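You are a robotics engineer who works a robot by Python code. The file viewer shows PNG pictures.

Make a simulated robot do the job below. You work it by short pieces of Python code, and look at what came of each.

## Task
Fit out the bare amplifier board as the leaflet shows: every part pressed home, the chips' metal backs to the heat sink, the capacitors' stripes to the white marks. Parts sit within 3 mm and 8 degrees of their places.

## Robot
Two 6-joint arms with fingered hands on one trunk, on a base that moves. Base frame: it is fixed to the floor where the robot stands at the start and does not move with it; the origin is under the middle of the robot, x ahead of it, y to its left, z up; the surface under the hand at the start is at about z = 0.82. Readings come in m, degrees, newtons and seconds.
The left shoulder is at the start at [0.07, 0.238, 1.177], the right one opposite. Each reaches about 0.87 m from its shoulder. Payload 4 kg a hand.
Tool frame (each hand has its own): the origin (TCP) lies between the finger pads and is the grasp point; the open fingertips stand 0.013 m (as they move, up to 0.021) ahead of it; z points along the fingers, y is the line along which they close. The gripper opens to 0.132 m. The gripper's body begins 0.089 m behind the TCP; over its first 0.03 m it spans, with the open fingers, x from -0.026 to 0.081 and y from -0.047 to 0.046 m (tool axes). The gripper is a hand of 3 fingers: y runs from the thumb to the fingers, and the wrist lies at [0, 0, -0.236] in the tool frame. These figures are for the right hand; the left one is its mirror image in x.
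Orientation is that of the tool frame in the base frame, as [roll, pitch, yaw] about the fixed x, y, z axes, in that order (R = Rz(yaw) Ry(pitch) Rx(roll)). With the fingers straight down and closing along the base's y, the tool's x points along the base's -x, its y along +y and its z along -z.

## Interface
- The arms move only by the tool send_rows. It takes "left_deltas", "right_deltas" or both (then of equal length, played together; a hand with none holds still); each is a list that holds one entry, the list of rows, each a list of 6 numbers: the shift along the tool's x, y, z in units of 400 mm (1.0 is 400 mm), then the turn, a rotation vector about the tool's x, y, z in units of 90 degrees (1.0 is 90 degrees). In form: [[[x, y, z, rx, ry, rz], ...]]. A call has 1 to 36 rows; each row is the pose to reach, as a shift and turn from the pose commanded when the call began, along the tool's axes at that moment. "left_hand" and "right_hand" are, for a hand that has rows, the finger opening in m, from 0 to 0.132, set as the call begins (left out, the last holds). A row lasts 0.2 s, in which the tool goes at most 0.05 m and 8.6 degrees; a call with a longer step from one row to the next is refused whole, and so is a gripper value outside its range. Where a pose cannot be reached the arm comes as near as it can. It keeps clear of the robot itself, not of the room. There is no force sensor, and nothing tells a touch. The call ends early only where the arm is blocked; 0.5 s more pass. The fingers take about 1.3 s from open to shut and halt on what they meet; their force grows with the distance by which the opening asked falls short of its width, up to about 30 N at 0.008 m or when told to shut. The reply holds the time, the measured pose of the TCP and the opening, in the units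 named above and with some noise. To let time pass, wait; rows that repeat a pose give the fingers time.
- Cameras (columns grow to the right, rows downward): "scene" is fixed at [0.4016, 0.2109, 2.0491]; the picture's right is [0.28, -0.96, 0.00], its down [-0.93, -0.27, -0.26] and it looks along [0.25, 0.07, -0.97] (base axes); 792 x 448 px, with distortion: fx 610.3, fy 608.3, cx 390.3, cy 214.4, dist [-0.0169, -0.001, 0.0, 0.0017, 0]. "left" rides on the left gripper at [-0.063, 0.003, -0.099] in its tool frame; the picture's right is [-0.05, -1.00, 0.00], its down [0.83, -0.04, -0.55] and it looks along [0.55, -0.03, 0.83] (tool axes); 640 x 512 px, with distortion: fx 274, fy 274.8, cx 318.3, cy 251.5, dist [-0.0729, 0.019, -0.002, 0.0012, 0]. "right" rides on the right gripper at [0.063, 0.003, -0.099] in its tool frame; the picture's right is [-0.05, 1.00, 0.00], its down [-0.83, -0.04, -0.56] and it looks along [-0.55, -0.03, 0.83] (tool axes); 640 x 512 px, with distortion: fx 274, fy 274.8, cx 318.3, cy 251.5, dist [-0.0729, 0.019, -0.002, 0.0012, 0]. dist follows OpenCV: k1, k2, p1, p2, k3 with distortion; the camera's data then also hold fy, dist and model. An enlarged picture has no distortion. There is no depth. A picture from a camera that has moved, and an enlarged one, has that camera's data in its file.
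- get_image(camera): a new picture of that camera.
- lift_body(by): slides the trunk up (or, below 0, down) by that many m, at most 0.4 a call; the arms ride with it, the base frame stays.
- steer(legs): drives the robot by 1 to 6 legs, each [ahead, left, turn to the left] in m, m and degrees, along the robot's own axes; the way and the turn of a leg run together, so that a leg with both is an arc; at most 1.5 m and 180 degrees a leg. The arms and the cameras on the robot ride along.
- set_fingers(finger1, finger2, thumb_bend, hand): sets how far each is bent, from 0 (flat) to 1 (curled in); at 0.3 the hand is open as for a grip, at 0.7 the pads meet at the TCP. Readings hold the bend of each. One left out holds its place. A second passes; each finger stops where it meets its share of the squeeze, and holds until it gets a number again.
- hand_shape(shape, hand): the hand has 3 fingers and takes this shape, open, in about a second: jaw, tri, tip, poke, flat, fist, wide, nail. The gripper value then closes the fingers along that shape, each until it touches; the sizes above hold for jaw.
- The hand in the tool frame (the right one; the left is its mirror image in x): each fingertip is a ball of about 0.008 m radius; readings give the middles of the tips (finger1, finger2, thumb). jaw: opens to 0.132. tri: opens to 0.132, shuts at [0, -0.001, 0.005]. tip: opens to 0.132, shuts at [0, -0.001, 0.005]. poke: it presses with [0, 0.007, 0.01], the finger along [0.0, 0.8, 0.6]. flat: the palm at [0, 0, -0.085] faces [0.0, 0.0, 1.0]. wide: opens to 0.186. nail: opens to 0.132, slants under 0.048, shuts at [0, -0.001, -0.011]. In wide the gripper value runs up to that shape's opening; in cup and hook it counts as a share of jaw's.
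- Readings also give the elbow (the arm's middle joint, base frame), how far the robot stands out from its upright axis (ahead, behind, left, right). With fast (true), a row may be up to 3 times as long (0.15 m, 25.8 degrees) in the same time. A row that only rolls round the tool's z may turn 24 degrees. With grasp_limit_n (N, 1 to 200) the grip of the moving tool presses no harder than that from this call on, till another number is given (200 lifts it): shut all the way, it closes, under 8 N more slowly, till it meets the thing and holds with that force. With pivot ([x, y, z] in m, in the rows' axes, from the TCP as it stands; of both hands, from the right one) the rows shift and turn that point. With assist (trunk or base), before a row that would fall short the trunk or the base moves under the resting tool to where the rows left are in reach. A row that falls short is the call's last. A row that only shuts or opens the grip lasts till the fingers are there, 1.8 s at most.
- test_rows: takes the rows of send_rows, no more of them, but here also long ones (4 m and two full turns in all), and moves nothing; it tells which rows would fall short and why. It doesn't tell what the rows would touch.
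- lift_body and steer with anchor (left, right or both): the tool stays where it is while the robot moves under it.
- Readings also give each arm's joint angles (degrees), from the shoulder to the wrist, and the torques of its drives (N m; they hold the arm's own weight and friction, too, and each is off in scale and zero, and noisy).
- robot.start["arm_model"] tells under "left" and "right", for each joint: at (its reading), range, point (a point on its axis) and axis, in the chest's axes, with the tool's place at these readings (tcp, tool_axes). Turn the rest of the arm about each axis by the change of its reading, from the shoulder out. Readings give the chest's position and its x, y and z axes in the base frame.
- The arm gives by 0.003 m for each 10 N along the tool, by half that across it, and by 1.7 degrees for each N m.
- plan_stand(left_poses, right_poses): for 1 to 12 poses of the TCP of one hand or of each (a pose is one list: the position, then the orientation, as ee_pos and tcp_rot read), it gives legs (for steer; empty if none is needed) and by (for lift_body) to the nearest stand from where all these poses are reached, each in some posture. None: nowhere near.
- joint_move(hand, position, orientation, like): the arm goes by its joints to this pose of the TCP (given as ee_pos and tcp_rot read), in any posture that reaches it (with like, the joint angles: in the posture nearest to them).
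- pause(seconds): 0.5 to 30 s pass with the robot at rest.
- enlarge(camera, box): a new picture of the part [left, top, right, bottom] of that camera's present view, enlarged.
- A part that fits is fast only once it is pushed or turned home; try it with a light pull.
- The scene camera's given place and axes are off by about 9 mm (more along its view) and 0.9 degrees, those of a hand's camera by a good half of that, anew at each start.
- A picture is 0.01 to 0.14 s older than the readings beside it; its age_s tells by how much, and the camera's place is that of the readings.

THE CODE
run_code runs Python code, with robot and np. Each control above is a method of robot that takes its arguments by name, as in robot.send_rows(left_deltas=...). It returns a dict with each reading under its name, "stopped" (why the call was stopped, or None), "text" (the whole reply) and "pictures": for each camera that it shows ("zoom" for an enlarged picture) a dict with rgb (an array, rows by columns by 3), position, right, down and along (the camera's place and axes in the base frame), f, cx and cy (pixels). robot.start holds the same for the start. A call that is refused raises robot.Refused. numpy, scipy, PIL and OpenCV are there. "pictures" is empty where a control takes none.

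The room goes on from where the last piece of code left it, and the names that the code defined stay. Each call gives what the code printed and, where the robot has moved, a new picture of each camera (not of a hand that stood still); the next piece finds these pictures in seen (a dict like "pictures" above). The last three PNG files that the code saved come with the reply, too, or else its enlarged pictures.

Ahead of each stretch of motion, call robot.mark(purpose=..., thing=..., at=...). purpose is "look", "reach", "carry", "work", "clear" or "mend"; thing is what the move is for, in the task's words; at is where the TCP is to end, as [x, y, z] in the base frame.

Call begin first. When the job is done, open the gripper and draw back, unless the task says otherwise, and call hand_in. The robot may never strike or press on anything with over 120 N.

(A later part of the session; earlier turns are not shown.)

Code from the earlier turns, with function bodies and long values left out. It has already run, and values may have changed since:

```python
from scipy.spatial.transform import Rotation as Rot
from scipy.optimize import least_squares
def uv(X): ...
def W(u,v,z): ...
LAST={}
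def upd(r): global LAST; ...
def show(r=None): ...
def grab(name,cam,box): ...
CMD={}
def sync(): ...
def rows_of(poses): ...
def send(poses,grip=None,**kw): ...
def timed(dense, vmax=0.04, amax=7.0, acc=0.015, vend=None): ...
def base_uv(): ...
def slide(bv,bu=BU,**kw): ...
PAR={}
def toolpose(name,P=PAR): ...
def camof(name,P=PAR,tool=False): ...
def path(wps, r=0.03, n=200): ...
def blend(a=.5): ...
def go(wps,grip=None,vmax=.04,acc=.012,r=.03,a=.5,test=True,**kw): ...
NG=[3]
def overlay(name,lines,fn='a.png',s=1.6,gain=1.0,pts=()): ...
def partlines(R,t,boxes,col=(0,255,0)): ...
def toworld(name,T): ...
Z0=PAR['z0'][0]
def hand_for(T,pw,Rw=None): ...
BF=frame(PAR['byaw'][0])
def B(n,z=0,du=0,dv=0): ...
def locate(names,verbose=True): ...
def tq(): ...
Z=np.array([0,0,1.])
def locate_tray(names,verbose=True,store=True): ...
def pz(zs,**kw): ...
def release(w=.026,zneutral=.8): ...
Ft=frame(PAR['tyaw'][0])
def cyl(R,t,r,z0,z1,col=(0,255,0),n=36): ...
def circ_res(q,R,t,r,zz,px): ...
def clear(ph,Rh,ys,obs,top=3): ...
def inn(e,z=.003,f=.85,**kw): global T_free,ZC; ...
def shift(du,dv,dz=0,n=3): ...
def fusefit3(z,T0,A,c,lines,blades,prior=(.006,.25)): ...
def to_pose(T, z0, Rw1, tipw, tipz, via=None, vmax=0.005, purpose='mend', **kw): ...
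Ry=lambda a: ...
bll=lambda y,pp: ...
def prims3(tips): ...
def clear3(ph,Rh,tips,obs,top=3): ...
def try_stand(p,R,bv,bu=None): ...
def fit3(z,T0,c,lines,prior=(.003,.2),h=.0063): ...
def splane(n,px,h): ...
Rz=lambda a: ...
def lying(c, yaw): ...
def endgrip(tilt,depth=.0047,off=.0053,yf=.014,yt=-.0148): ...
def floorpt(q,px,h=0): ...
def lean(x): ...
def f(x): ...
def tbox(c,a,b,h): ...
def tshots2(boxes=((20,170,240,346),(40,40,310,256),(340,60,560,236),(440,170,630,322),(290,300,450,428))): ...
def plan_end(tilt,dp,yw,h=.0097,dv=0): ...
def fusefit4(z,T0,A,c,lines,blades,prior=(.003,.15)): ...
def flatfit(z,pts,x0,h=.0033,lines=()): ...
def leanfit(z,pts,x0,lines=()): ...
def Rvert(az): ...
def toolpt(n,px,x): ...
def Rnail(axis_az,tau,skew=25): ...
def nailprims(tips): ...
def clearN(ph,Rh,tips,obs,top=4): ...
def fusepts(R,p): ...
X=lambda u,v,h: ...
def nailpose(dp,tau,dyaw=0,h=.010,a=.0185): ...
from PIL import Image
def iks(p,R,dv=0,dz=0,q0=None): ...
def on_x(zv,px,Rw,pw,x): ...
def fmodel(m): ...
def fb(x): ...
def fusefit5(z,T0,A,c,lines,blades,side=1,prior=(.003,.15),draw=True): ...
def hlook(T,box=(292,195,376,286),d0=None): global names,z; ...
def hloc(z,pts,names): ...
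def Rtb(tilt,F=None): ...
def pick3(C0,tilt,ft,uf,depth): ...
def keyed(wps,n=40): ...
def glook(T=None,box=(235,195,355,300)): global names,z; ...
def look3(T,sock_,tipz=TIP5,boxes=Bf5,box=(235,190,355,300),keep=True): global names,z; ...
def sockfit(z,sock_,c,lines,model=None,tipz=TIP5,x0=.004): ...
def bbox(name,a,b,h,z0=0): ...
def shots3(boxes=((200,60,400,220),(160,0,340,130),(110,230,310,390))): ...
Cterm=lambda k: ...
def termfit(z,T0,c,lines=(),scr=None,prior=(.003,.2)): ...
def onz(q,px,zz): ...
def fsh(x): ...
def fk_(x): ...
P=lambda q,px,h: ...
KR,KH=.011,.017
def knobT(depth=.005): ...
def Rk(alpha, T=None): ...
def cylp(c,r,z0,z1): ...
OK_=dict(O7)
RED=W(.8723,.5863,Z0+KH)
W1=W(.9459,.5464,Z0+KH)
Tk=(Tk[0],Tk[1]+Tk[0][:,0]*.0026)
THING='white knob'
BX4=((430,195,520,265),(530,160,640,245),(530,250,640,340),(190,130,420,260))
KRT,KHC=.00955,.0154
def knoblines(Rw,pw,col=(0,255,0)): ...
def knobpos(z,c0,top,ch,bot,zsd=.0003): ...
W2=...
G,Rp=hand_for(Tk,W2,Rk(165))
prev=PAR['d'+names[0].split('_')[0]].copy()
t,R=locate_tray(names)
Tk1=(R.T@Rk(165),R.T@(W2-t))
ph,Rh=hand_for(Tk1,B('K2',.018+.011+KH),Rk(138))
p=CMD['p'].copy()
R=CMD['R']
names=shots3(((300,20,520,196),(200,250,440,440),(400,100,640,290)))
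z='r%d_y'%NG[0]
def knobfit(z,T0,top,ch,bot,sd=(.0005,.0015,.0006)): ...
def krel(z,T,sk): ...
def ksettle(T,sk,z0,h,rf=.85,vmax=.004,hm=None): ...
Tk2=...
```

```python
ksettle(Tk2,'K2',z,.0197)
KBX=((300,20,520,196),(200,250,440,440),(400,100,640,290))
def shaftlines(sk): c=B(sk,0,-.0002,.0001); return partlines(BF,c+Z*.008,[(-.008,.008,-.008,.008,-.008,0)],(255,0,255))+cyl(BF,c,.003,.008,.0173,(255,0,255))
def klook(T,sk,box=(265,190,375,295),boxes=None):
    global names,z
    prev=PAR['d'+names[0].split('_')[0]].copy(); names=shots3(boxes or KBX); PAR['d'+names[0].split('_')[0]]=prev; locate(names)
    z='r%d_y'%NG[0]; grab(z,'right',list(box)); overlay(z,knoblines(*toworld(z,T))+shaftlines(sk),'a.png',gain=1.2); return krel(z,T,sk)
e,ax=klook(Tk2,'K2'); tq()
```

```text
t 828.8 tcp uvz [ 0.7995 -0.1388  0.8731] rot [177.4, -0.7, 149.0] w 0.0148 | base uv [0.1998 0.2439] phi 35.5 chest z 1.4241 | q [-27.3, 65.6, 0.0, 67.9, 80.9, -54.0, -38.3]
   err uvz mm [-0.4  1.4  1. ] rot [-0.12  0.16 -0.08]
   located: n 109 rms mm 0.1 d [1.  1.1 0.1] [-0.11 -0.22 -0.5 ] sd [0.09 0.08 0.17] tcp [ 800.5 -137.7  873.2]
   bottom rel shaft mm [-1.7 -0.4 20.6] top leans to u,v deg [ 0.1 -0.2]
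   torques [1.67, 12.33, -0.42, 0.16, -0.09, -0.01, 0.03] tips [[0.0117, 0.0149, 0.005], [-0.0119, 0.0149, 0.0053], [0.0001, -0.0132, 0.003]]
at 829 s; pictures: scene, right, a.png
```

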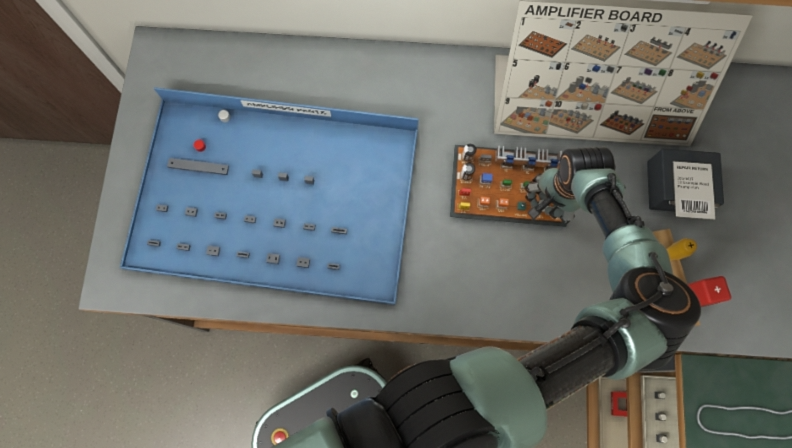

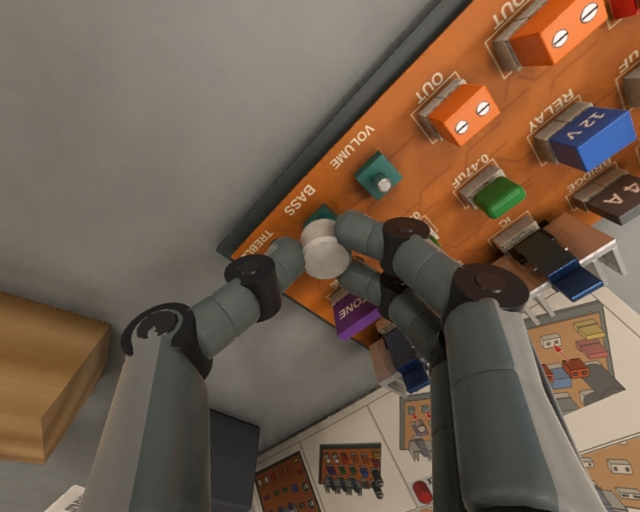

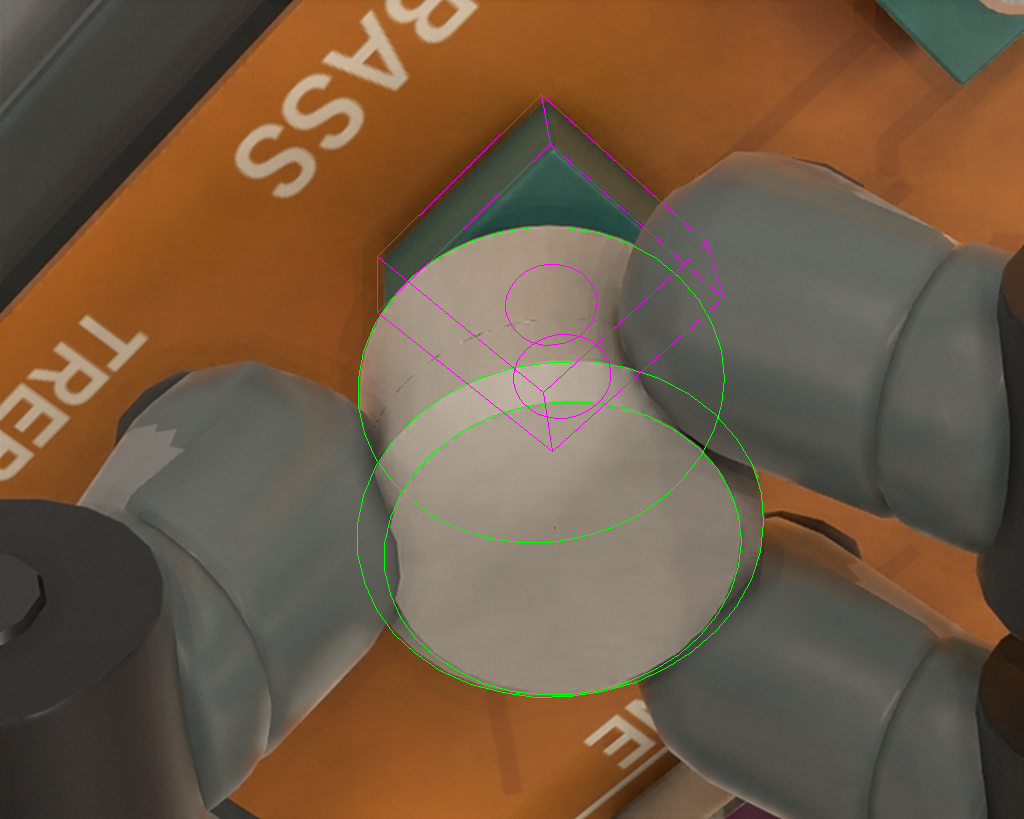

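```python
shift(1.3,.3,-1.6)
e,ax=klook(Tk2,'K2')
```

```text
t 829.7 tcp uvz [ 0.8022 -0.1381  0.8713] rot [177.4, -0.7, 149.0] w 0.0148 | base uv [0.1998 0.2439] phi 35.5 chest z 1.4241 | q [-26.0, 64.7, 0.0, 67.1, 79.8, -54.7, -38.6]
   err uvz mm [1.  1.9 0.8] rot [-0.12  0.16 -0.08]
   located: n 104 rms mm 0.1 d [-0.   1.2 -0.2] [-0.12 -0.21 -0.57] sd [0.1  0.08 0.17] tcp [ 802.2 -136.9  871.1]
   bottom rel shaft mm [-0.1  0.4 18.5] top leans to u,v deg [ 0.1 -0.2]
at 830 s; pictures: scene, a.png
```

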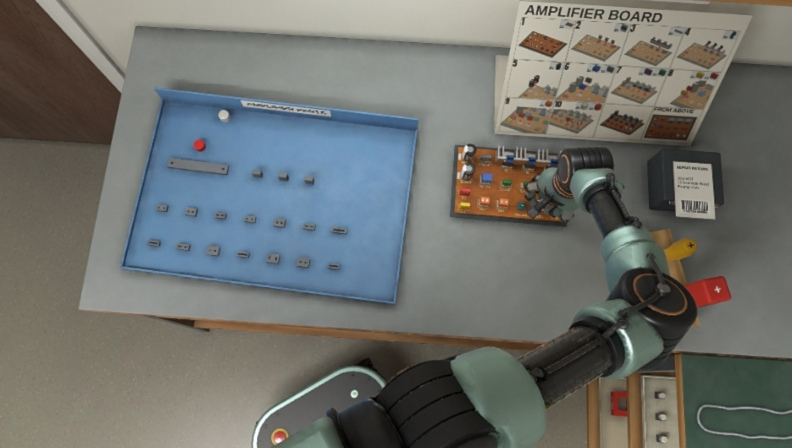

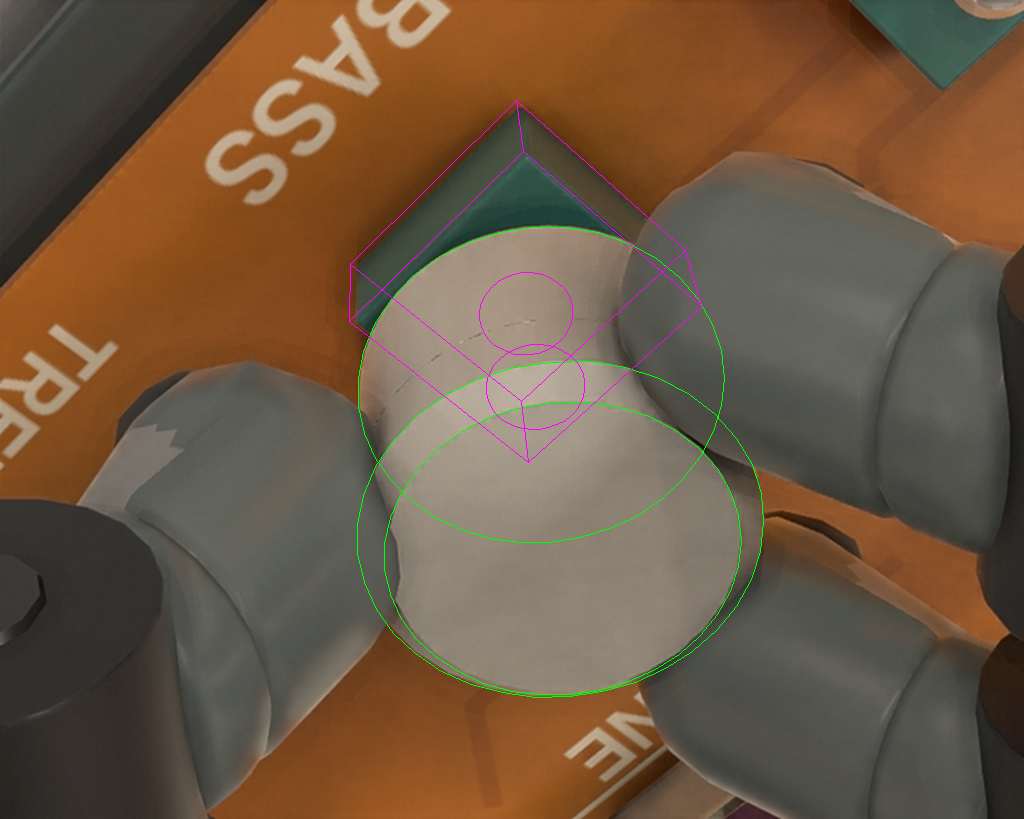

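```python
inn(e,.0115)
e,ax=klook(Tk2,'K2'); tq()
```

```text
t 831.4 tcp uvz [ 0.8022 -0.1378  0.8661] rot [177.4, -0.7, 149.0] w 0.0149 | base uv [0.1998 0.2439] phi 35.5 chest z 1.4241 | q [-24.3, 63.1, 0.0, 65.8, 78.3, -55.3, -39.6]
   err uvz mm [0.9 2.5 2.6] rot [-0.12  0.16 -0.08]
   hand pushes with uvz N [ 0.3  0.2 -0.1]
   located: n 101 rms mm 0.09 d [ 0.3  0.8 -0.9] [-0.09 -0.21 -0.53] sd [0.09 0.07 0.17] tcp [ 802.4 -136.9  865.2]
   bottom rel shaft mm [ 0.2  0.4 12.6] top leans to u,v deg [ 0.1 -0.2]
   torques [2.59, 12.62, -0.31, 0.37, -0.09, -0.08, 0.03] tips [[0.0117, 0.0149, 0.005], [-0.0123, 0.016, 0.0043], [0.0001, -0.0132, 0.003]]
at 831 s; pictures: scene, right, a.png
```

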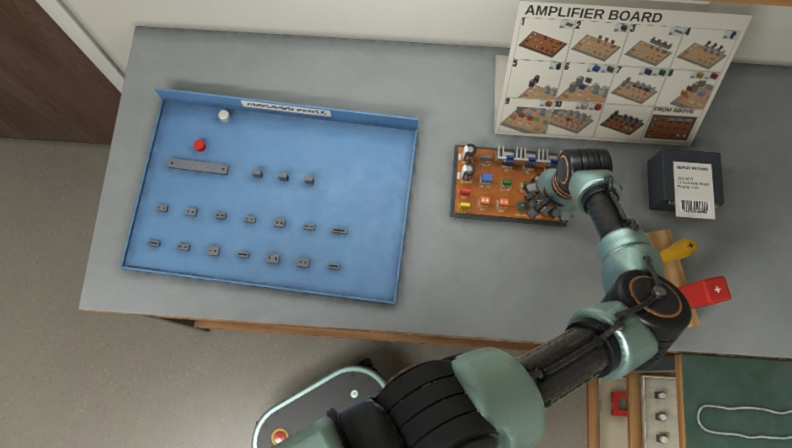

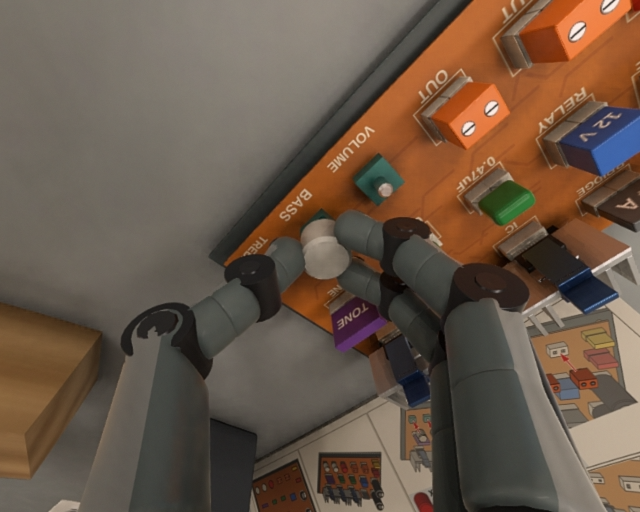

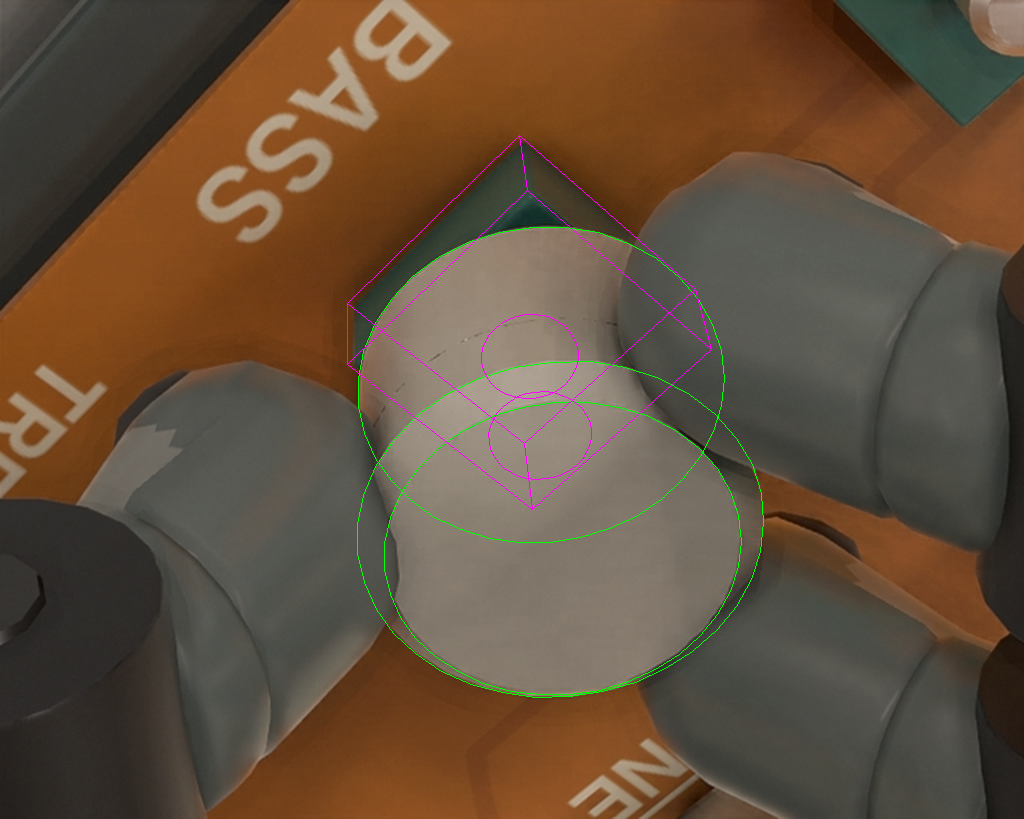

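```python
pz([10.3,9,7.8,6.6,5.4,4.2,3,2])
e,ax=klook(Tk2,'K2'); tq()
```

```text
t 833.5 tcp uvz [ 0.8012 -0.1398  0.8586] rot [177.3, -0.5, 149.0] w 0.015 | base uv [0.1998 0.2439] phi 35.5 chest z 1.424 | q [-22.5, 61.5, 0.0, 64.0, 76.9, -55.8, -40.9]
   err uvz mm [-0.   0.5  4.6] rot [-0.18 -0.05 -0.08]
   hand pushes with uvz N [ 0.1 -0.1 -6.4]
   located: n 104 rms mm 0.09 d [1.1 2.3 1. ] [-0.06 -0.17 -0.5 ] sd [0.09 0.07 0.16] tcp [ 802.3 -137.5  859.6]
   bottom rel shaft mm [ 0.1 -0.2  7. ] top leans to u,v deg [-0.1 -0.2]
   torques [0.26, 10.48, -0.3, 0.31, -0.24, -0.06, 0.1] tips [[0.0117, 0.0149, 0.005], [-0.012, 0.015, 0.0047], [0.0001, -0.0128, 0.0032]]
at 833 s; pictures: scene, right, a.png
```

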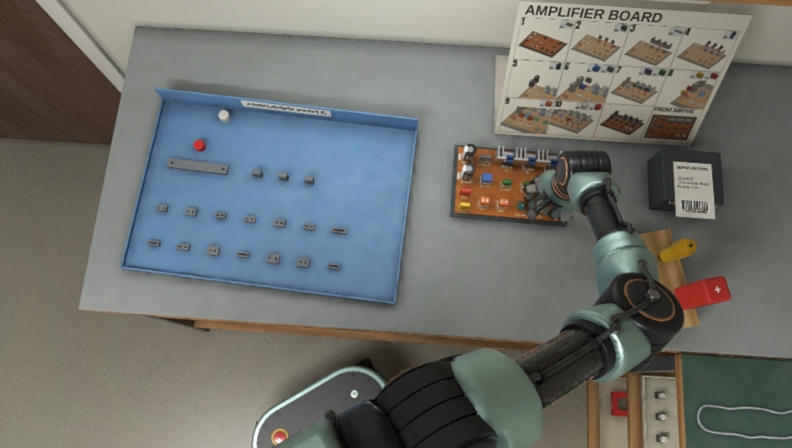

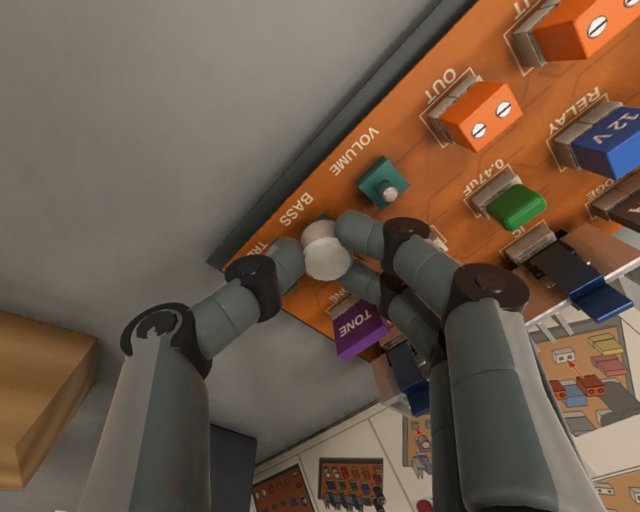

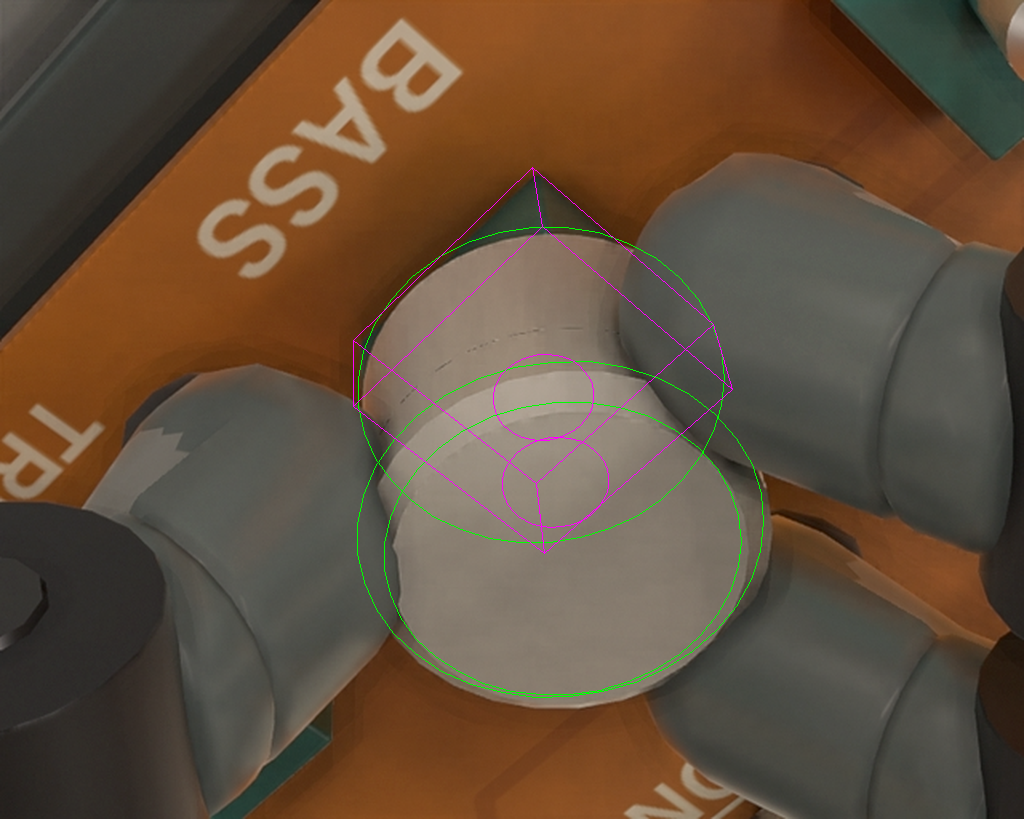

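```python
pz([.6,-.8,-2])
pz([1.5,4.5,7.5,9.8,11.3])
e,ax=klook(Tk2,'K2'); tq(); overlay(z,knoblines(BF,B('K2',.025,-.0002,.0001)),'a.png',gain=1.2)
```

```text
t 834.3 tcp uvz [ 0.8019 -0.1397  0.859 ] rot [177.2, -0.4, 149.0] w 0.0151 | base uv [0.1998 0.2439] phi 35.4 chest z 1.4242 | q [-21.8, 61.0, 0.0, 63.5, 76.4, -56.0, -41.2]
   err uvz mm [0.6 0.6 9. ] rot [-0.17 -0.2  -0.08]
   hand pushes with uvz N [  0.8   1.5 -12.1]
t 835.7 tcp uvz [ 0.8019 -0.1383  0.8627] rot [177.4, -0.7, 149.1] w 0.0135 | base uv [0.1999 0.2439] phi 35.5 chest z 1.424 | q [-24.0, 62.7, 0.0, 65.4, 78.0, -55.3, -39.8]
   err uvz mm [ 0.7  2.  -0.6] rot [-0.12  0.16  0.02]
   hand pushes with uvz N [-0.2 -0.9  6.4]
   located: n 106 rms mm 0.09 d [ 0.3  0.8 -0.8] [-0.09 -0.13 -0.63] sd [0.09 0.07 0.15] tcp [ 802.3 -137.6  861.9]
   bottom rel shaft mm [-0.  -0.2  9.3] top leans to u,v deg [ 0.2 -0.2]
   torques [3.28, 15.23, -0.33, 0.28, -0.26, -0.17, 0.0] tips [[0.0121, 0.0146, 0.0053], [-0.012, 0.015, 0.0047], [-0.0001, -0.0141, 0.0047]]
at 836 s; pictures: scene, a.png
```

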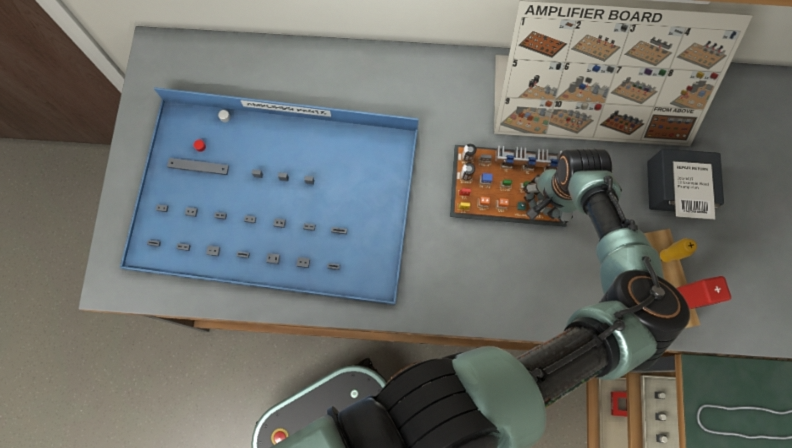

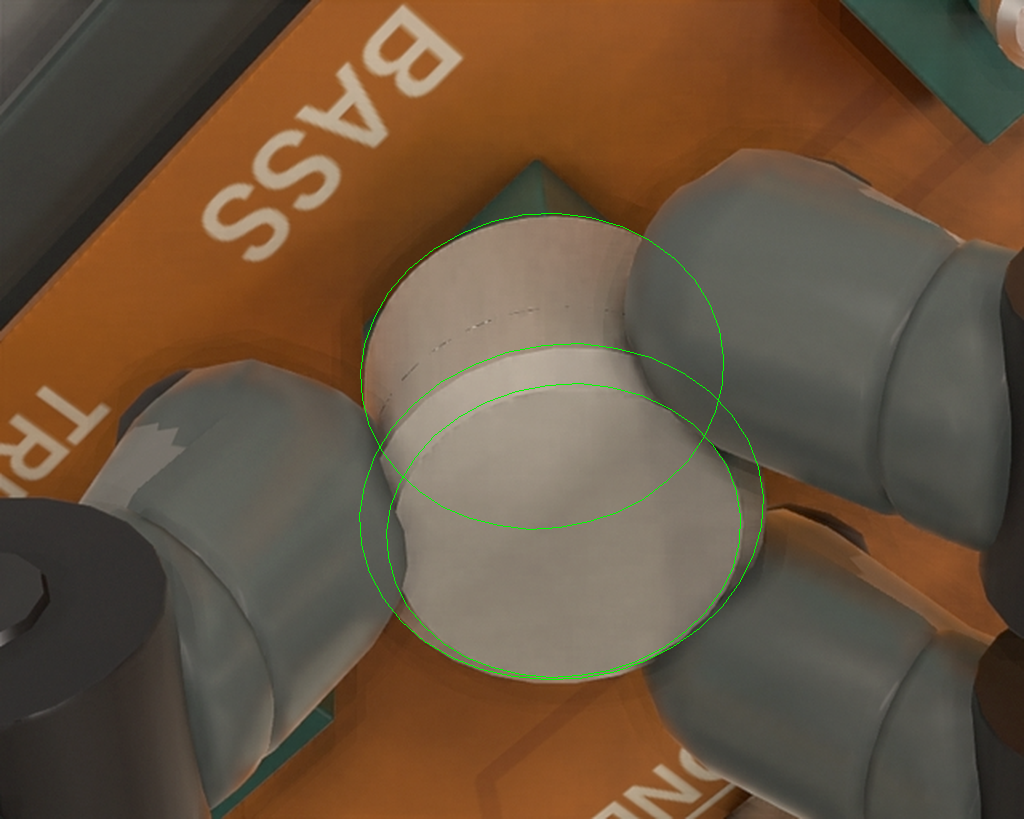

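```python
release(.022,8.0); tq()
def ikq(p,R,bv,dz,q0):
    b=base_uv()[0][1]; q,err=iks(p,R,bv-b,dz,q0); return q.round(0).tolist(),round(float(err),4)
G,Rp=hand_for(Tk,RED,Rk(258))
for dz in (0,-.05,-.1):
    for bv in (.5,.56,.62,.68): print('red',dz,bv,ikq(G,Rp,bv,dz,[20,10,0,50,10,-90,-140]))
wallB=np.array([W(.9665+(v_-.546)*.032+du_,v_,Z0+zz) for v_ in np.arange(.46,.64,.002) for du_ in (0,.003) for zz in np.arange(0,.0605,.003)])
flo=np.array([W1*[1,1,0]+[x,y,Z0] for x in np.arange(-.04,.04,.002) for y in np.arange(-.04,.04,.002)])
def tiltk(al,tl,c):
    G,Rp=hand_for(Tk,c,Rk(al)); dR=Rot.from_rotvec(W(0,1,0)*np.radians(-tl)).as_matrix(); piv=c-Z*.0045
    return piv+dR@(G-piv),dR@Rp
for tl in (0,4,7):
    for al in (186,190,194,198):
        G1,R1=tiltk(al,tl,W1); print('w1',tl,al,[(float(a),b,c) for a,b,c in clear(G1,R1,(.021,.021,-.022),{'B':wallB,'floor':flo},2)],[round(float((G1+R1@np.array(x))[2]-Z0)*1000,1) for x in ([.012,.0149,.0055],[-.012,.0149,.0055],[0,-.0158,.0043])])
G1,R1=tiltk(194,5,W1)
for dz in (0,-.05,-.1,-.15):
    for bv in (.56,.62,.68): print('w1',dz,bv,ikq(G1,R1,bv,dz,[20,10,0,40,10,-90,-70]))
```

```text
t 836.8 tcp uvz [ 0.8015 -0.1392  0.8619] rot [177.4, -0.6, 149.1] w 0.0209 | base uv [0.1998 0.2439] phi 35.4 chest z 1.4259 | q [-23.3, 62.2, 0.0, 64.8, 77.5, -55.6, -40.2]
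   err uvz mm [0.2 1.1 1.9] rot [-0.19  0.09  0.02]
   torques [1.73, 13.1, -0.27, 0.79, -0.02, -0.09, 0.05] tips [[0.0118, 0.0192, 0.0045], [-0.0112, 0.0202, 0.0066], [0.0004, -0.019, 0.004]]
red 0 0.5 ([51.0, 8.0, 0.0, 11.0, 7.0, -63.0, -142.0], 5.5)
red 0 0.56 ([38.0, 13.0, 0.0, 33.0, 12.0, -74.0, -144.0], 0.0)
red 0 0.62 ([30.0, 19.0, 0.0, 44.0, 18.0, -78.0, -147.0], 0.0)
red 0 0.68 ([25.0, 25.0, 0.0, 49.0, 24.0, -79.0, -149.0], 0.0)
red -0.05 0.5 ([42.0, 9.0, 0.0, 38.0, 8.0, -82.0, -140.0], 0.0)
red -0.05 0.56 ([33.0, 15.0, 0.0, 51.0, 13.0, -87.0, -142.0], 0.0)
red -0.05 0.62 ([27.0, 21.0, 0.0, 58.0, 20.0, -89.0, -144.0], 0.0)
red -0.05 0.68 ([21.0, 28.0, 0.0, 62.0, 27.0, -88.0, -145.0], 0.0)
red -0.1 0.5 ([39.0, 9.0, 0.0, 52.0, 9.0, -93.0, -138.0], 0.0)
red -0.1 0.56 ([32.0, 16.0, 0.0, 61.0, 15.0, -96.0, -140.0], 0.0)
red -0.1 0.62 ([26.0, 23.0, 0.0, 68.0, 22.0, -97.0, -141.0], 0.0)
red -0.1 0.68 ([20.0, 31.0, 0.0, 71.0, 31.0, -96.0, -142.0], 0.0)
w1 0 186 [(1.6, 'B', 'th pip'), (2.2, 'floor', 'th nail')] [12.5, 12.5, 12.5]
w1 0 190 [(-2.1, 'B', 'th pip'), (2.2, 'floor', 'th nail')] [12.5, 12.5, 12.5]
w1 0 194 [(-5.2, 'B', 'th pip'), (2.2, 'floor', 'th nail')] [12.5, 12.5, 12.5]
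w1 0 198 [(-8.0, 'B', 'th prox'), (2.2, 'floor', 'th nail')] [12.5, 12.5, 12.5]
w1 4 186 [(1.6, 'floor', 'f1 nail'), (3.4, 'B', 'f2 tip')] [11.6, 13.2, 12.6]
w1 4 190 [(0.5, 'B', 'th pip'), (1.7, 'floor', 'f1 nail')] [11.5, 13.2, 12.7]
w1 4 194 [(-2.8, 'B', 'th pip'), (1.5, 'floor', 'f1 nail')] [11.5, 13.1, 12.8]
w1 4 198 [(-5.7, 'B', 'th pip'), (1.4, 'floor', 'f1 nail')] [11.4, 13.0, 12.9]
w1 7 186 [(0.8, 'floor', 'f1 nail'), (3.4, 'B', 'f2 tip')] [10.9, 13.8, 12.7]
w1 7 190 [(0.7, 'floor', 'f1 nail'), (2.8, 'B', 'th pip')] [10.8, 13.7, 12.9]
w1 7 194 [(-0.9, 'B', 'th pip'), (0.7, 'floor', 'f1 nail')] [10.7, 13.5, 13.0]
w1 7 198 [(-3.9, 'B', 'th pip'), (0.4, 'floor', 'f1 nail')] [10.6, 13.4, 13.2]
w1 0 0.56 ([50.0, 18.0, 0.0, 11.0, 14.0, -56.0, -89.0], 8.5193)
w1 0 0.62 ([48.0, 23.0, 0.0, 11.0, 19.0, -57.0, -95.0], 1.533)
w1 0 0.68 ([41.0, 29.0, 0.0, 20.0, 25.0, -61.0, -99.0], 0.0)
w1 -0.05 0.56 ([42.0, 20.0, 0.0, 35.0, 15.0, -73.0, -85.0], 0.0)
w1 -0.05 0.62 ([35.0, 26.0, 0.0, 42.0, 22.0, -76.0, -88.0], 0.0)
w1 -0.05 0.68 ([30.0, 32.0, 0.0, 45.0, 29.0, -76.0, -91.0], 0.0)
w1 -0.1 0.56 ([38.0, 22.0, 0.0, 49.0, 17.0, -84.0, -83.0], 0.0)
w1 -0.1 0.62 ([32.0, 28.0, 0.0, 55.0, 24.0, -85.0, -85.0], 0.0)
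w1 -0.1 0.68 ([27.0, 35.0, 0.0, 57.0, 31.0, -84.0, -87.0], 0.0)
w1 -0.15 0.56 ([38.0, 23.0, 0.0, 59.0, 19.0, -93.0, -81.0], 0.0)
w1 -0.15 0.62 ([32.0, 31.0, 0.0, 63.0, 26.0, -93.0, -82.0], 0.0)
w1 -0.15 0.68 ([27.0, 38.0, 0.0, 65.0, 34.0, -92.0, -84.0], 0.0)
at 837 s; pictures: scene, right
```

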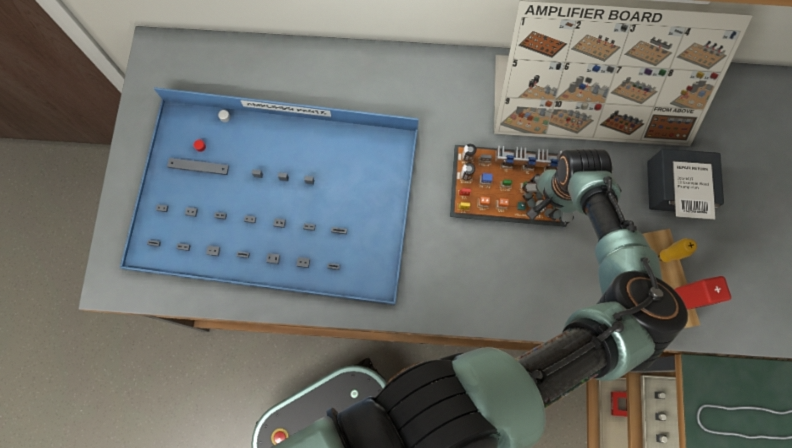

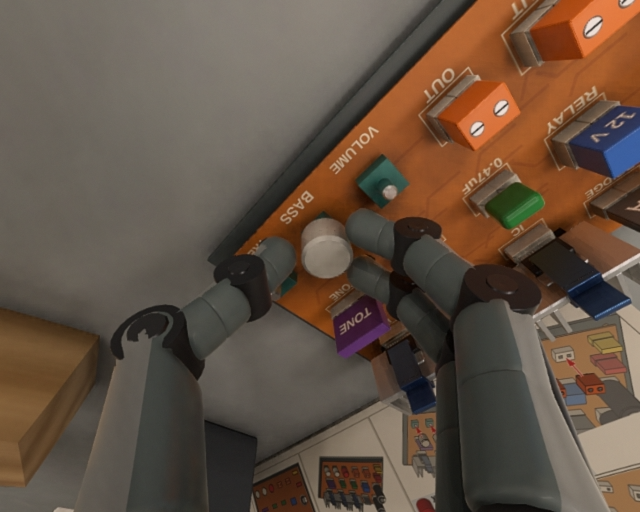

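```python
import inspect
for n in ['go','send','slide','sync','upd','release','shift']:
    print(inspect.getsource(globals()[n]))
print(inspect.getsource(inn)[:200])
print(Tk, uv(RED), uv(W1), BX4, KBX)
show()
```

```text
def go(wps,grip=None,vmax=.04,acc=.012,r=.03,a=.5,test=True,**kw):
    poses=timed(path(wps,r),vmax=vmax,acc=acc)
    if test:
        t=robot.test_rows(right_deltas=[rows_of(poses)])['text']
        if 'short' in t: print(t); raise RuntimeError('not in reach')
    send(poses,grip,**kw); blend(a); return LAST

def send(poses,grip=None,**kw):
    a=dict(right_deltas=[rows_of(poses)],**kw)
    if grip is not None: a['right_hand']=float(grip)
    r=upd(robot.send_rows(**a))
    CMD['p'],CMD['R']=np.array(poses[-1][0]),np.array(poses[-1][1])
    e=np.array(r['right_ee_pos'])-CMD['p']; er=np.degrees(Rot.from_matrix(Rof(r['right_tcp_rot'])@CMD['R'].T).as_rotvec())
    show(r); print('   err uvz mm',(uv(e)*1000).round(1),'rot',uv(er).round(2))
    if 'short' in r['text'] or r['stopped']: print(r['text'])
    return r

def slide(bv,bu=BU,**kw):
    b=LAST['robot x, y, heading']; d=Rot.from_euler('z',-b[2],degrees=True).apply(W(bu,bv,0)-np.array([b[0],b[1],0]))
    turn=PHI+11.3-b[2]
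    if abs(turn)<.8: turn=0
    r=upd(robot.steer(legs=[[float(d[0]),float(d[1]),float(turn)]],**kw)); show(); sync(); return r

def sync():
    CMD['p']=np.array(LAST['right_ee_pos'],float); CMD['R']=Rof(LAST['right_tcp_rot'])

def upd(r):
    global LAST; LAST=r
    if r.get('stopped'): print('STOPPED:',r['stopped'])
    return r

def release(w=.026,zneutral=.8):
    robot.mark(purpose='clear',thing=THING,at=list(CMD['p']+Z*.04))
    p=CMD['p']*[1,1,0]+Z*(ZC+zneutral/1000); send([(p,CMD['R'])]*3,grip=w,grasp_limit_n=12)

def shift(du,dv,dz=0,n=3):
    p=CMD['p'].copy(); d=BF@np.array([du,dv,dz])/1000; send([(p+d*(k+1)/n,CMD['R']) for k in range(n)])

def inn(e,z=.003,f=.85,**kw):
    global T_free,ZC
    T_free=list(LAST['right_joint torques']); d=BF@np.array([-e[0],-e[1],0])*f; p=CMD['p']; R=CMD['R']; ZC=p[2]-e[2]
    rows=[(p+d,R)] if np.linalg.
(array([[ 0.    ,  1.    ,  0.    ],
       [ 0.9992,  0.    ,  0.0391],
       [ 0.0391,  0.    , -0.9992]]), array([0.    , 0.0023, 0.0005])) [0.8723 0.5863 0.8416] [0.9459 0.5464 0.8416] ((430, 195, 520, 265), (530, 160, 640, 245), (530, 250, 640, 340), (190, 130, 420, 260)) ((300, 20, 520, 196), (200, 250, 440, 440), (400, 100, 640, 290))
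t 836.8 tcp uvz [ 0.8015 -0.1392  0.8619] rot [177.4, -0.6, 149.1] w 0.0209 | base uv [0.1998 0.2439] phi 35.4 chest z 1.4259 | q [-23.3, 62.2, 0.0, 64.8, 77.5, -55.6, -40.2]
at 837 s; pictures: none, as the robot has not moved
```

```python
q0=np.array(LAST['right_joint angles']); 
for dz in (0,-.03,-.06):
    print('dz',dz)
    for bv in (.56,.60,.62):
        G,R=hand_for(Tk,RED,Rk(258)); qq=q0.copy(); qq[6]=-143
        G2,R2=tiltk(187,4.5,W1); q2=q0.copy(); q2[6]=-70
        print('  bv',bv,'red',ikq(G,R,bv,dz,qq),'w1',ikq(G2,R2,bv,dz,q2))
    for bv in (.10,.14,.18,.22):
        G,R=hand_for(Tk,B('K1',.025),Rk(258)); qq=q0.copy(); qq[6]=-150
        G2,R2=hand_for(Tk,B('K3',.025),Rk(255))
        print('  bv',bv,'K1',ikq(G,R,bv,dz,qq),'K3',ikq(G2,R2,bv,dz,qq))
print(robot.start['arm_model']['right'])
```

```text
dz 0
  bv 0.56 red ([38.0, 13.0, 0.0, 33.0, 12.0, -74.0, -144.0], 0.0) w1 ([50.0, 18.0, 0.0, 11.0, 14.0, -56.0, -82.0], 8.8849)
  bv 0.6 red ([33.0, 17.0, 0.0, 41.0, 16.0, -78.0, -146.0], 0.0) w1 ([49.0, 21.0, 0.0, 11.0, 17.0, -57.0, -86.0], 3.8016)
  bv 0.62 red ([30.0, 19.0, 0.0, 44.0, 18.0, -78.0, -147.0], 0.0) w1 ([48.0, 23.0, 0.0, 11.0, 19.0, -57.0, -88.0], 1.9303)
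  bv 0.1 K1 ([-2.0, 42.0, 0.0, 77.0, 44.0, -80.0, -142.0], 0.0) K3 ([-9.0, 51.0, 0.0, 73.0, 55.0, -72.0, -144.0], 0.0)
  bv 0.14 K1 ([-6.0, 47.0, 0.0, 75.0, 50.0, -76.0, -144.0], 0.0) K3 ([-12.0, 54.0, 0.0, 70.0, 61.0, -69.0, -148.0], 0.0)
  bv 0.18 K1 ([-10.0, 51.0, 0.0, 73.0, 56.0, -72.0, -147.0], 0.0) K3 ([-15.0, 57.0, 0.0, 65.0, 67.0, -65.0, -153.0], 0.0)
  bv 0.22 K1 ([-13.0, 55.0, 0.0, 69.0, 62.0, -68.0, -152.0], 0.0) K3 ([-15.0, 59.0, 0.0, 59.0, 72.0, -63.0, -160.0], 0.0)
dz -0.03
  bv 0.56 red ([35.0, 14.0, 0.0, 45.0, 13.0, -83.0, -143.0], 0.0) w1 ([46.0, 19.0, 0.0, 23.0, 15.0, -66.0, -80.0], 0.0)
  bv 0.6 red ([30.0, 18.0, 0.0, 51.0, 17.0, -84.0, -144.0], 0.0) w1 ([40.0, 23.0, 0.0, 32.0, 19.0, -70.0, -82.0], 0.0)
  bv 0.62 red ([28.0, 20.0, 0.0, 53.0, 19.0, -85.0, -145.0], 0.0) w1 ([38.0, 25.0, 0.0, 34.0, 21.0, -71.0, -83.0], 0.0)
  bv 0.1 K1 ([-4.0, 46.0, 0.0, 83.0, 48.0, -82.0, -138.0], 0.0) K3 ([-13.0, 56.0, 0.0, 79.0, 60.0, -73.0, -140.0], 0.0)
  bv 0.14 K1 ([-9.0, 52.0, 0.0, 81.0, 55.0, -77.0, -140.0], 0.0) K3 ([-17.0, 61.0, 0.0, 76.0, 67.0, -68.0, -144.0], 0.0)
  bv 0.18 K1 ([-14.0, 57.0, 0.0, 79.0, 61.0, -72.0, -143.0], 0.0) K3 ([-21.0, 64.0, 0.0, 71.0, 73.0, -64.0, -149.0], 0.0)
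  bv 0.22 K1 ([-18.0, 61.0, 0.0, 75.0, 68.0, -67.0, -148.0], 0.0) K3 ([-23.0, 66.0, 0.0, 65.0, 79.0, -61.0, -156.0], 0.0)
dz -0.06
  bv 0.56 red ([33.0, 15.0, 0.0, 53.0, 14.0, -89.0, -141.0], 0.0) w1 ([41.0, 20.0, 0.0, 38.0, 16.0, -76.0, -78.0], 0.0)
  bv 0.6 red ([29.0, 19.0, 0.0, 58.0, 18.0, -90.0, -143.0], 0.0) w1 ([36.0, 24.0, 0.0, 43.0, 20.0, -78.0, -79.0], 0.0)
  bv 0.62 red ([27.0, 22.0, 0.0, 60.0, 20.0, -91.0, -143.0], 0.0) w1 ([34.0, 26.0, 0.0, 45.0, 22.0, -78.0, -80.0], 0.0)
  bv 0.1 K1 ([-6.0, 50.0, 0.0, 88.0, 52.0, -84.0, -135.0], 0.0) K3 ([-17.0, 63.0, 0.0, 84.0, 66.0, -72.0, -136.0], 0.0)
  bv 0.14 K1 ([-12.0, 57.0, 0.0, 86.0, 60.0, -78.0, -136.0], 0.0) K3 ([-23.0, 69.0, 0.0, 81.0, 74.0, -65.0, -140.0], 0.0)
  bv 0.18 K1 ([-18.0, 64.0, 0.0, 84.0, 67.0, -71.0, -139.0], 0.0) K3 ([-29.0, 73.0, 0.0, 77.0, 83.0, -60.0, -145.0], 0.0)
  bv 0.22 K1 ([-24.0, 70.0, 0.0, 80.0, 76.0, -64.0, -144.0], 0.0) K3 ([-34.0, 76.0, 0.0, 71.0, 90.0, -56.0, -153.0], 0.0)
{'at': [109.16, -22.07, 0.0, 4.75, 7.66, -112.35, -66.1], 'range': [[-66.0, 170.0], [-23.0, 147.0], [0.0, 0.0], [2.0, 144.0], [-164.0, 164.0], [-115.0, 115.0], [-172.0, 172.0]], 'point': [[0.0674, -0.1696, 0.0003], [0.0674, -0.2394, 0.0002], [0.1515, -0.2033, 0.0297], [0.3379, -0.1191, 0.1267], [0.4352, -0.0804, 0.1381], [0.6163, -0.0002, 0.2204], [0.6165, -0.0001, 0.1654]], 'axis': [[0.0, -1.0, -0.0015], [0.3302, 0.0014, -0.9439], [0.0, 0.0, 0.0], [0.3547, -0.9269, 0.1227], [0.8444, 0.3739, 0.3837], [0.405, -0.9143, -0.0004], [0.0032, 0.0019, -1.0]], 'slides': [False, False, False, False, False, False, False], 'tcp': [0.617, 0.0002, -0.0159], 'tool_axes': [[-1.0, 0.0001, -0.0032], [0.0001, 1.0, 0.0019], [0.0032, 0.0019, -1.0]]}
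at 837 s; pictures: none, as the robot has not moved
```

```python
print({k:(round(float(v[:,2].max()),3)) for k,v in OK_.items()})
Gr,Rr_=hand_for(Tk,RED,Rk(258))
b=base_uv()[0][1]; BVR=.56
p=CMD['p'].copy(); R=CMD['R'].copy()
pe=Gr-W(0,BVR-b,0); pe[2]=.925
wps=[(p+Z*.028,R),(p+Z*.062+W(0,.012,0),R),(pe,Rr_)]
poses=timed(path(wps,.03),vmax=.04,acc=.008)
print(len(poses))
for ph,Rh in poses[:12]: print(uv(ph),clear(ph,Rh,(.019,.019,-.02),OK_))
print(robot.test_rows(right_deltas=[rows_of(poses)])['text'][:500])
```

```text
{'sink': 0.874, 'CP1': 0.885, 'CP2': 0.885, 'C1': 0.889, 'IC1': 0.86, 'C2': 0.889, 'IC2': 0.86, 'C3': 0.889, 'IC3': 0.86, 'RL': 0.861, 'BR': 0.862, 'FM1': 0.861, 'FM2': 0.861, 'K1': 0.855, 'K2': 0.855, 'K3': 0.855, 'TN': 0.869, 'F1s': 0.845, 'board': 0.837, 'table': 0.823, 'F3': 0.859, 'F3s': 0.845, 'F1': 0.859, 'O1': 0.861, 'O2': 0.861}
24
[ 0.8012 -0.1403  0.8655] [(np.float64(7.8), 'K2', 'f1 tip'), (np.float64(8.6), 'K1', 'f1 tip'), (np.float64(9.9), 'K3', 'th nail')]
[ 0.8012 -0.1401  0.8788] [(np.float64(14.6), 'K1', 'f1 nail'), (np.float64(15.4), 'TN', 'f2 tip'), (np.float64(16.4), 'K2', 'f1 tip')]
[ 0.8012 -0.1361  0.8994] [(np.float64(25.8), 'TN', 'f2 nail'), (np.float64(31.2), 'K1', 'f1 nail'), (np.float64(33.5), 'FM2', 'f2 nail')]
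[ 0.8031 -0.1193  0.9191] [(np.float64(46.5), 'FM2', 'f2 nail'), (np.float64(47.6), 'TN', 'f2 nail'), (np.float64(50.0), 'K2', 'th nail')]
[ 0.8067 -0.0986  0.9222] [(np.float64(47.3), 'O2', 'f1 nail'), (np.float64(49.8), 'FM2', 'f2 nail'), (np.float64(51.4), 'FM1', 'f2 nail')]
[ 0.8108 -0.0763  0.9224] [(np.float64(47.3), 'O2', 'f1 nail'), (np.float64(48.0), 'FM1', 'f2 nail'), (np.float64(51.1), 'O1', 'f1 nail')]
[ 0.8149 -0.0539  0.9226] [(np.float64(46.7), 'O2', 'th nail'), (np.float64(47.4), 'O1', 'f1 nail'), (np.float64(48.3), 'RL', 'f2 nail')]
[ 0.8191 -0.0316  0.9227] [(np.float64(34.0), 'CP2', 'f2 nail'), (np.float64(46.7), 'O2', 'th nail'), (np.float64(47.7), 'RL', 'f2 nail')]
[ 0.8232 -0.0093  0.9229] [(np.float64(24.8), 'CP2', 'f2 nail'), (np.float64(47.3), 'O1', 'th nail'), (np.float64(49.5), 'F3', 'f1 nail')]
[0.8273 0.013  0.9231] [(np.float64(26.8), 'CP2', 'f2 nail'), (np.float64(49.0), 'O1', 'th nail'), (np.float64(49.7), 'RL', 'th nail')]
[0.8314 0.0353 0.9232] [(np.float64(25.6), 'CP2', 'th nail'), (np.float64(49.2), 'F3', 'th nail'), (np.float64(55.3), 'RL', 'th nail')]
[0.8355 0.0577 0.9234] [(np.float64(27.2), 'CP2', 'th nail'), (np.float64(51.1), 'F3', 'th nail'), (np.float64(54.8), 'CP1', 'th nail')]
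every row is in reach
right fingertips at the last pose, as now bent (base frame): [[0.786, 0.426, 0.92], [0.785, 0.45, 0.919], [0.824, 0.437, 0.92]]
at 837 s; pictures: scene
```

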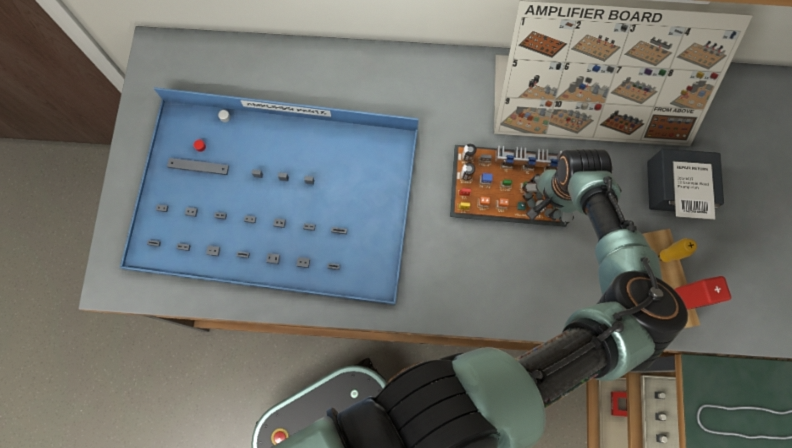

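```python
robot.mark(purpose='clear',thing='white knob on BASS',at=list(poses[2][0]))
THING='red knob'
robot.mark(purpose='reach',thing=THING,at=list(Gr))
send(poses); blend(.5)
slide(BVR)
show()
```

```text
t 842.5 tcp uvz [0.8739 0.2714 0.9257] rot [177.7, -0.3, -90.8] w 0.0216 | base uv [0.1998 0.2439] phi 35.5 chest z 1.4237 | q [32.2, 15.5, 0.0, 59.2, 14.3, -94.2, -140.3]
   err uvz mm [-0.7  1.7  0.7] rot [-0.28  0.12 -0.1 ]
t 845.3 tcp uvz [0.8736 0.5828 0.9253] rot [177.8, -0.5, -91.1] w 0.0216 | base uv [0.1979 0.5566] phi 35.4 chest z 1.4242 | q [32.1, 15.6, 0.0, 59.4, 14.4, -94.2, -140.2]
t 845.3 tcp uvz [0.8736 0.5828 0.9253] rot [177.8, -0.5, -91.1] w 0.0216 | base uv [0.1979 0.5566] phi 35.4 chest z 1.4242 | q [32.1, 15.6, 0.0, 59.4, 14.4, -94.2, -140.2]
at 845 s; pictures: scene, right, left
```

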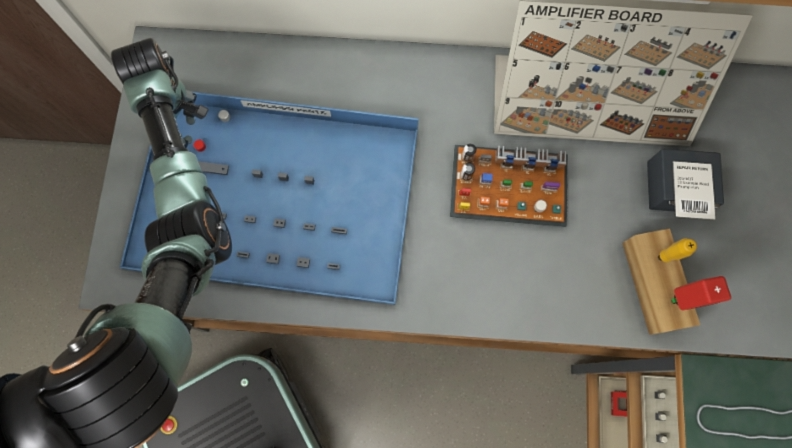

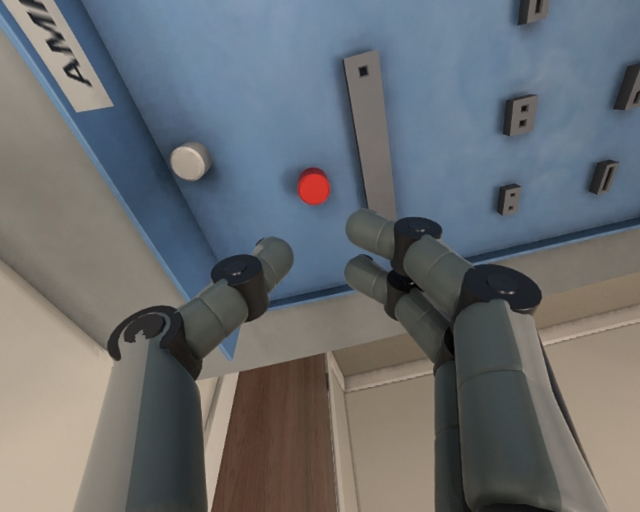

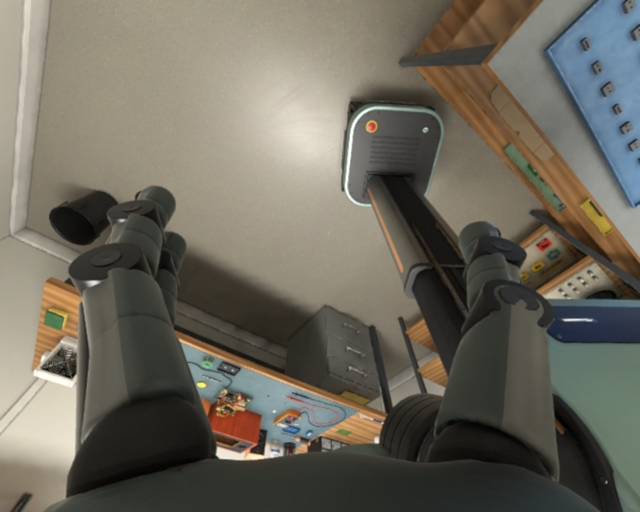

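```python
robot.mark(purpose='reach',thing=THING,at=list(Gr))
upd(robot.lift_body(by=-.05)); sync(); show()
r=robot.get_image(camera='right'); Image.fromarray(r['pictures']['right']['rgb']).save('a.png')
```

```text
t 846.5 tcp uvz [0.8739 0.5819 0.8755] rot [177.8, -0.4, -91.2] w 0.0216 | base uv [0.1978 0.5565] phi 35.4 chest z 1.3744 | q [32.1, 15.6, 0.0, 59.4, 14.4, -94.3, -140.2]
at 846 s; pictures: scene, right, left, a.png
```

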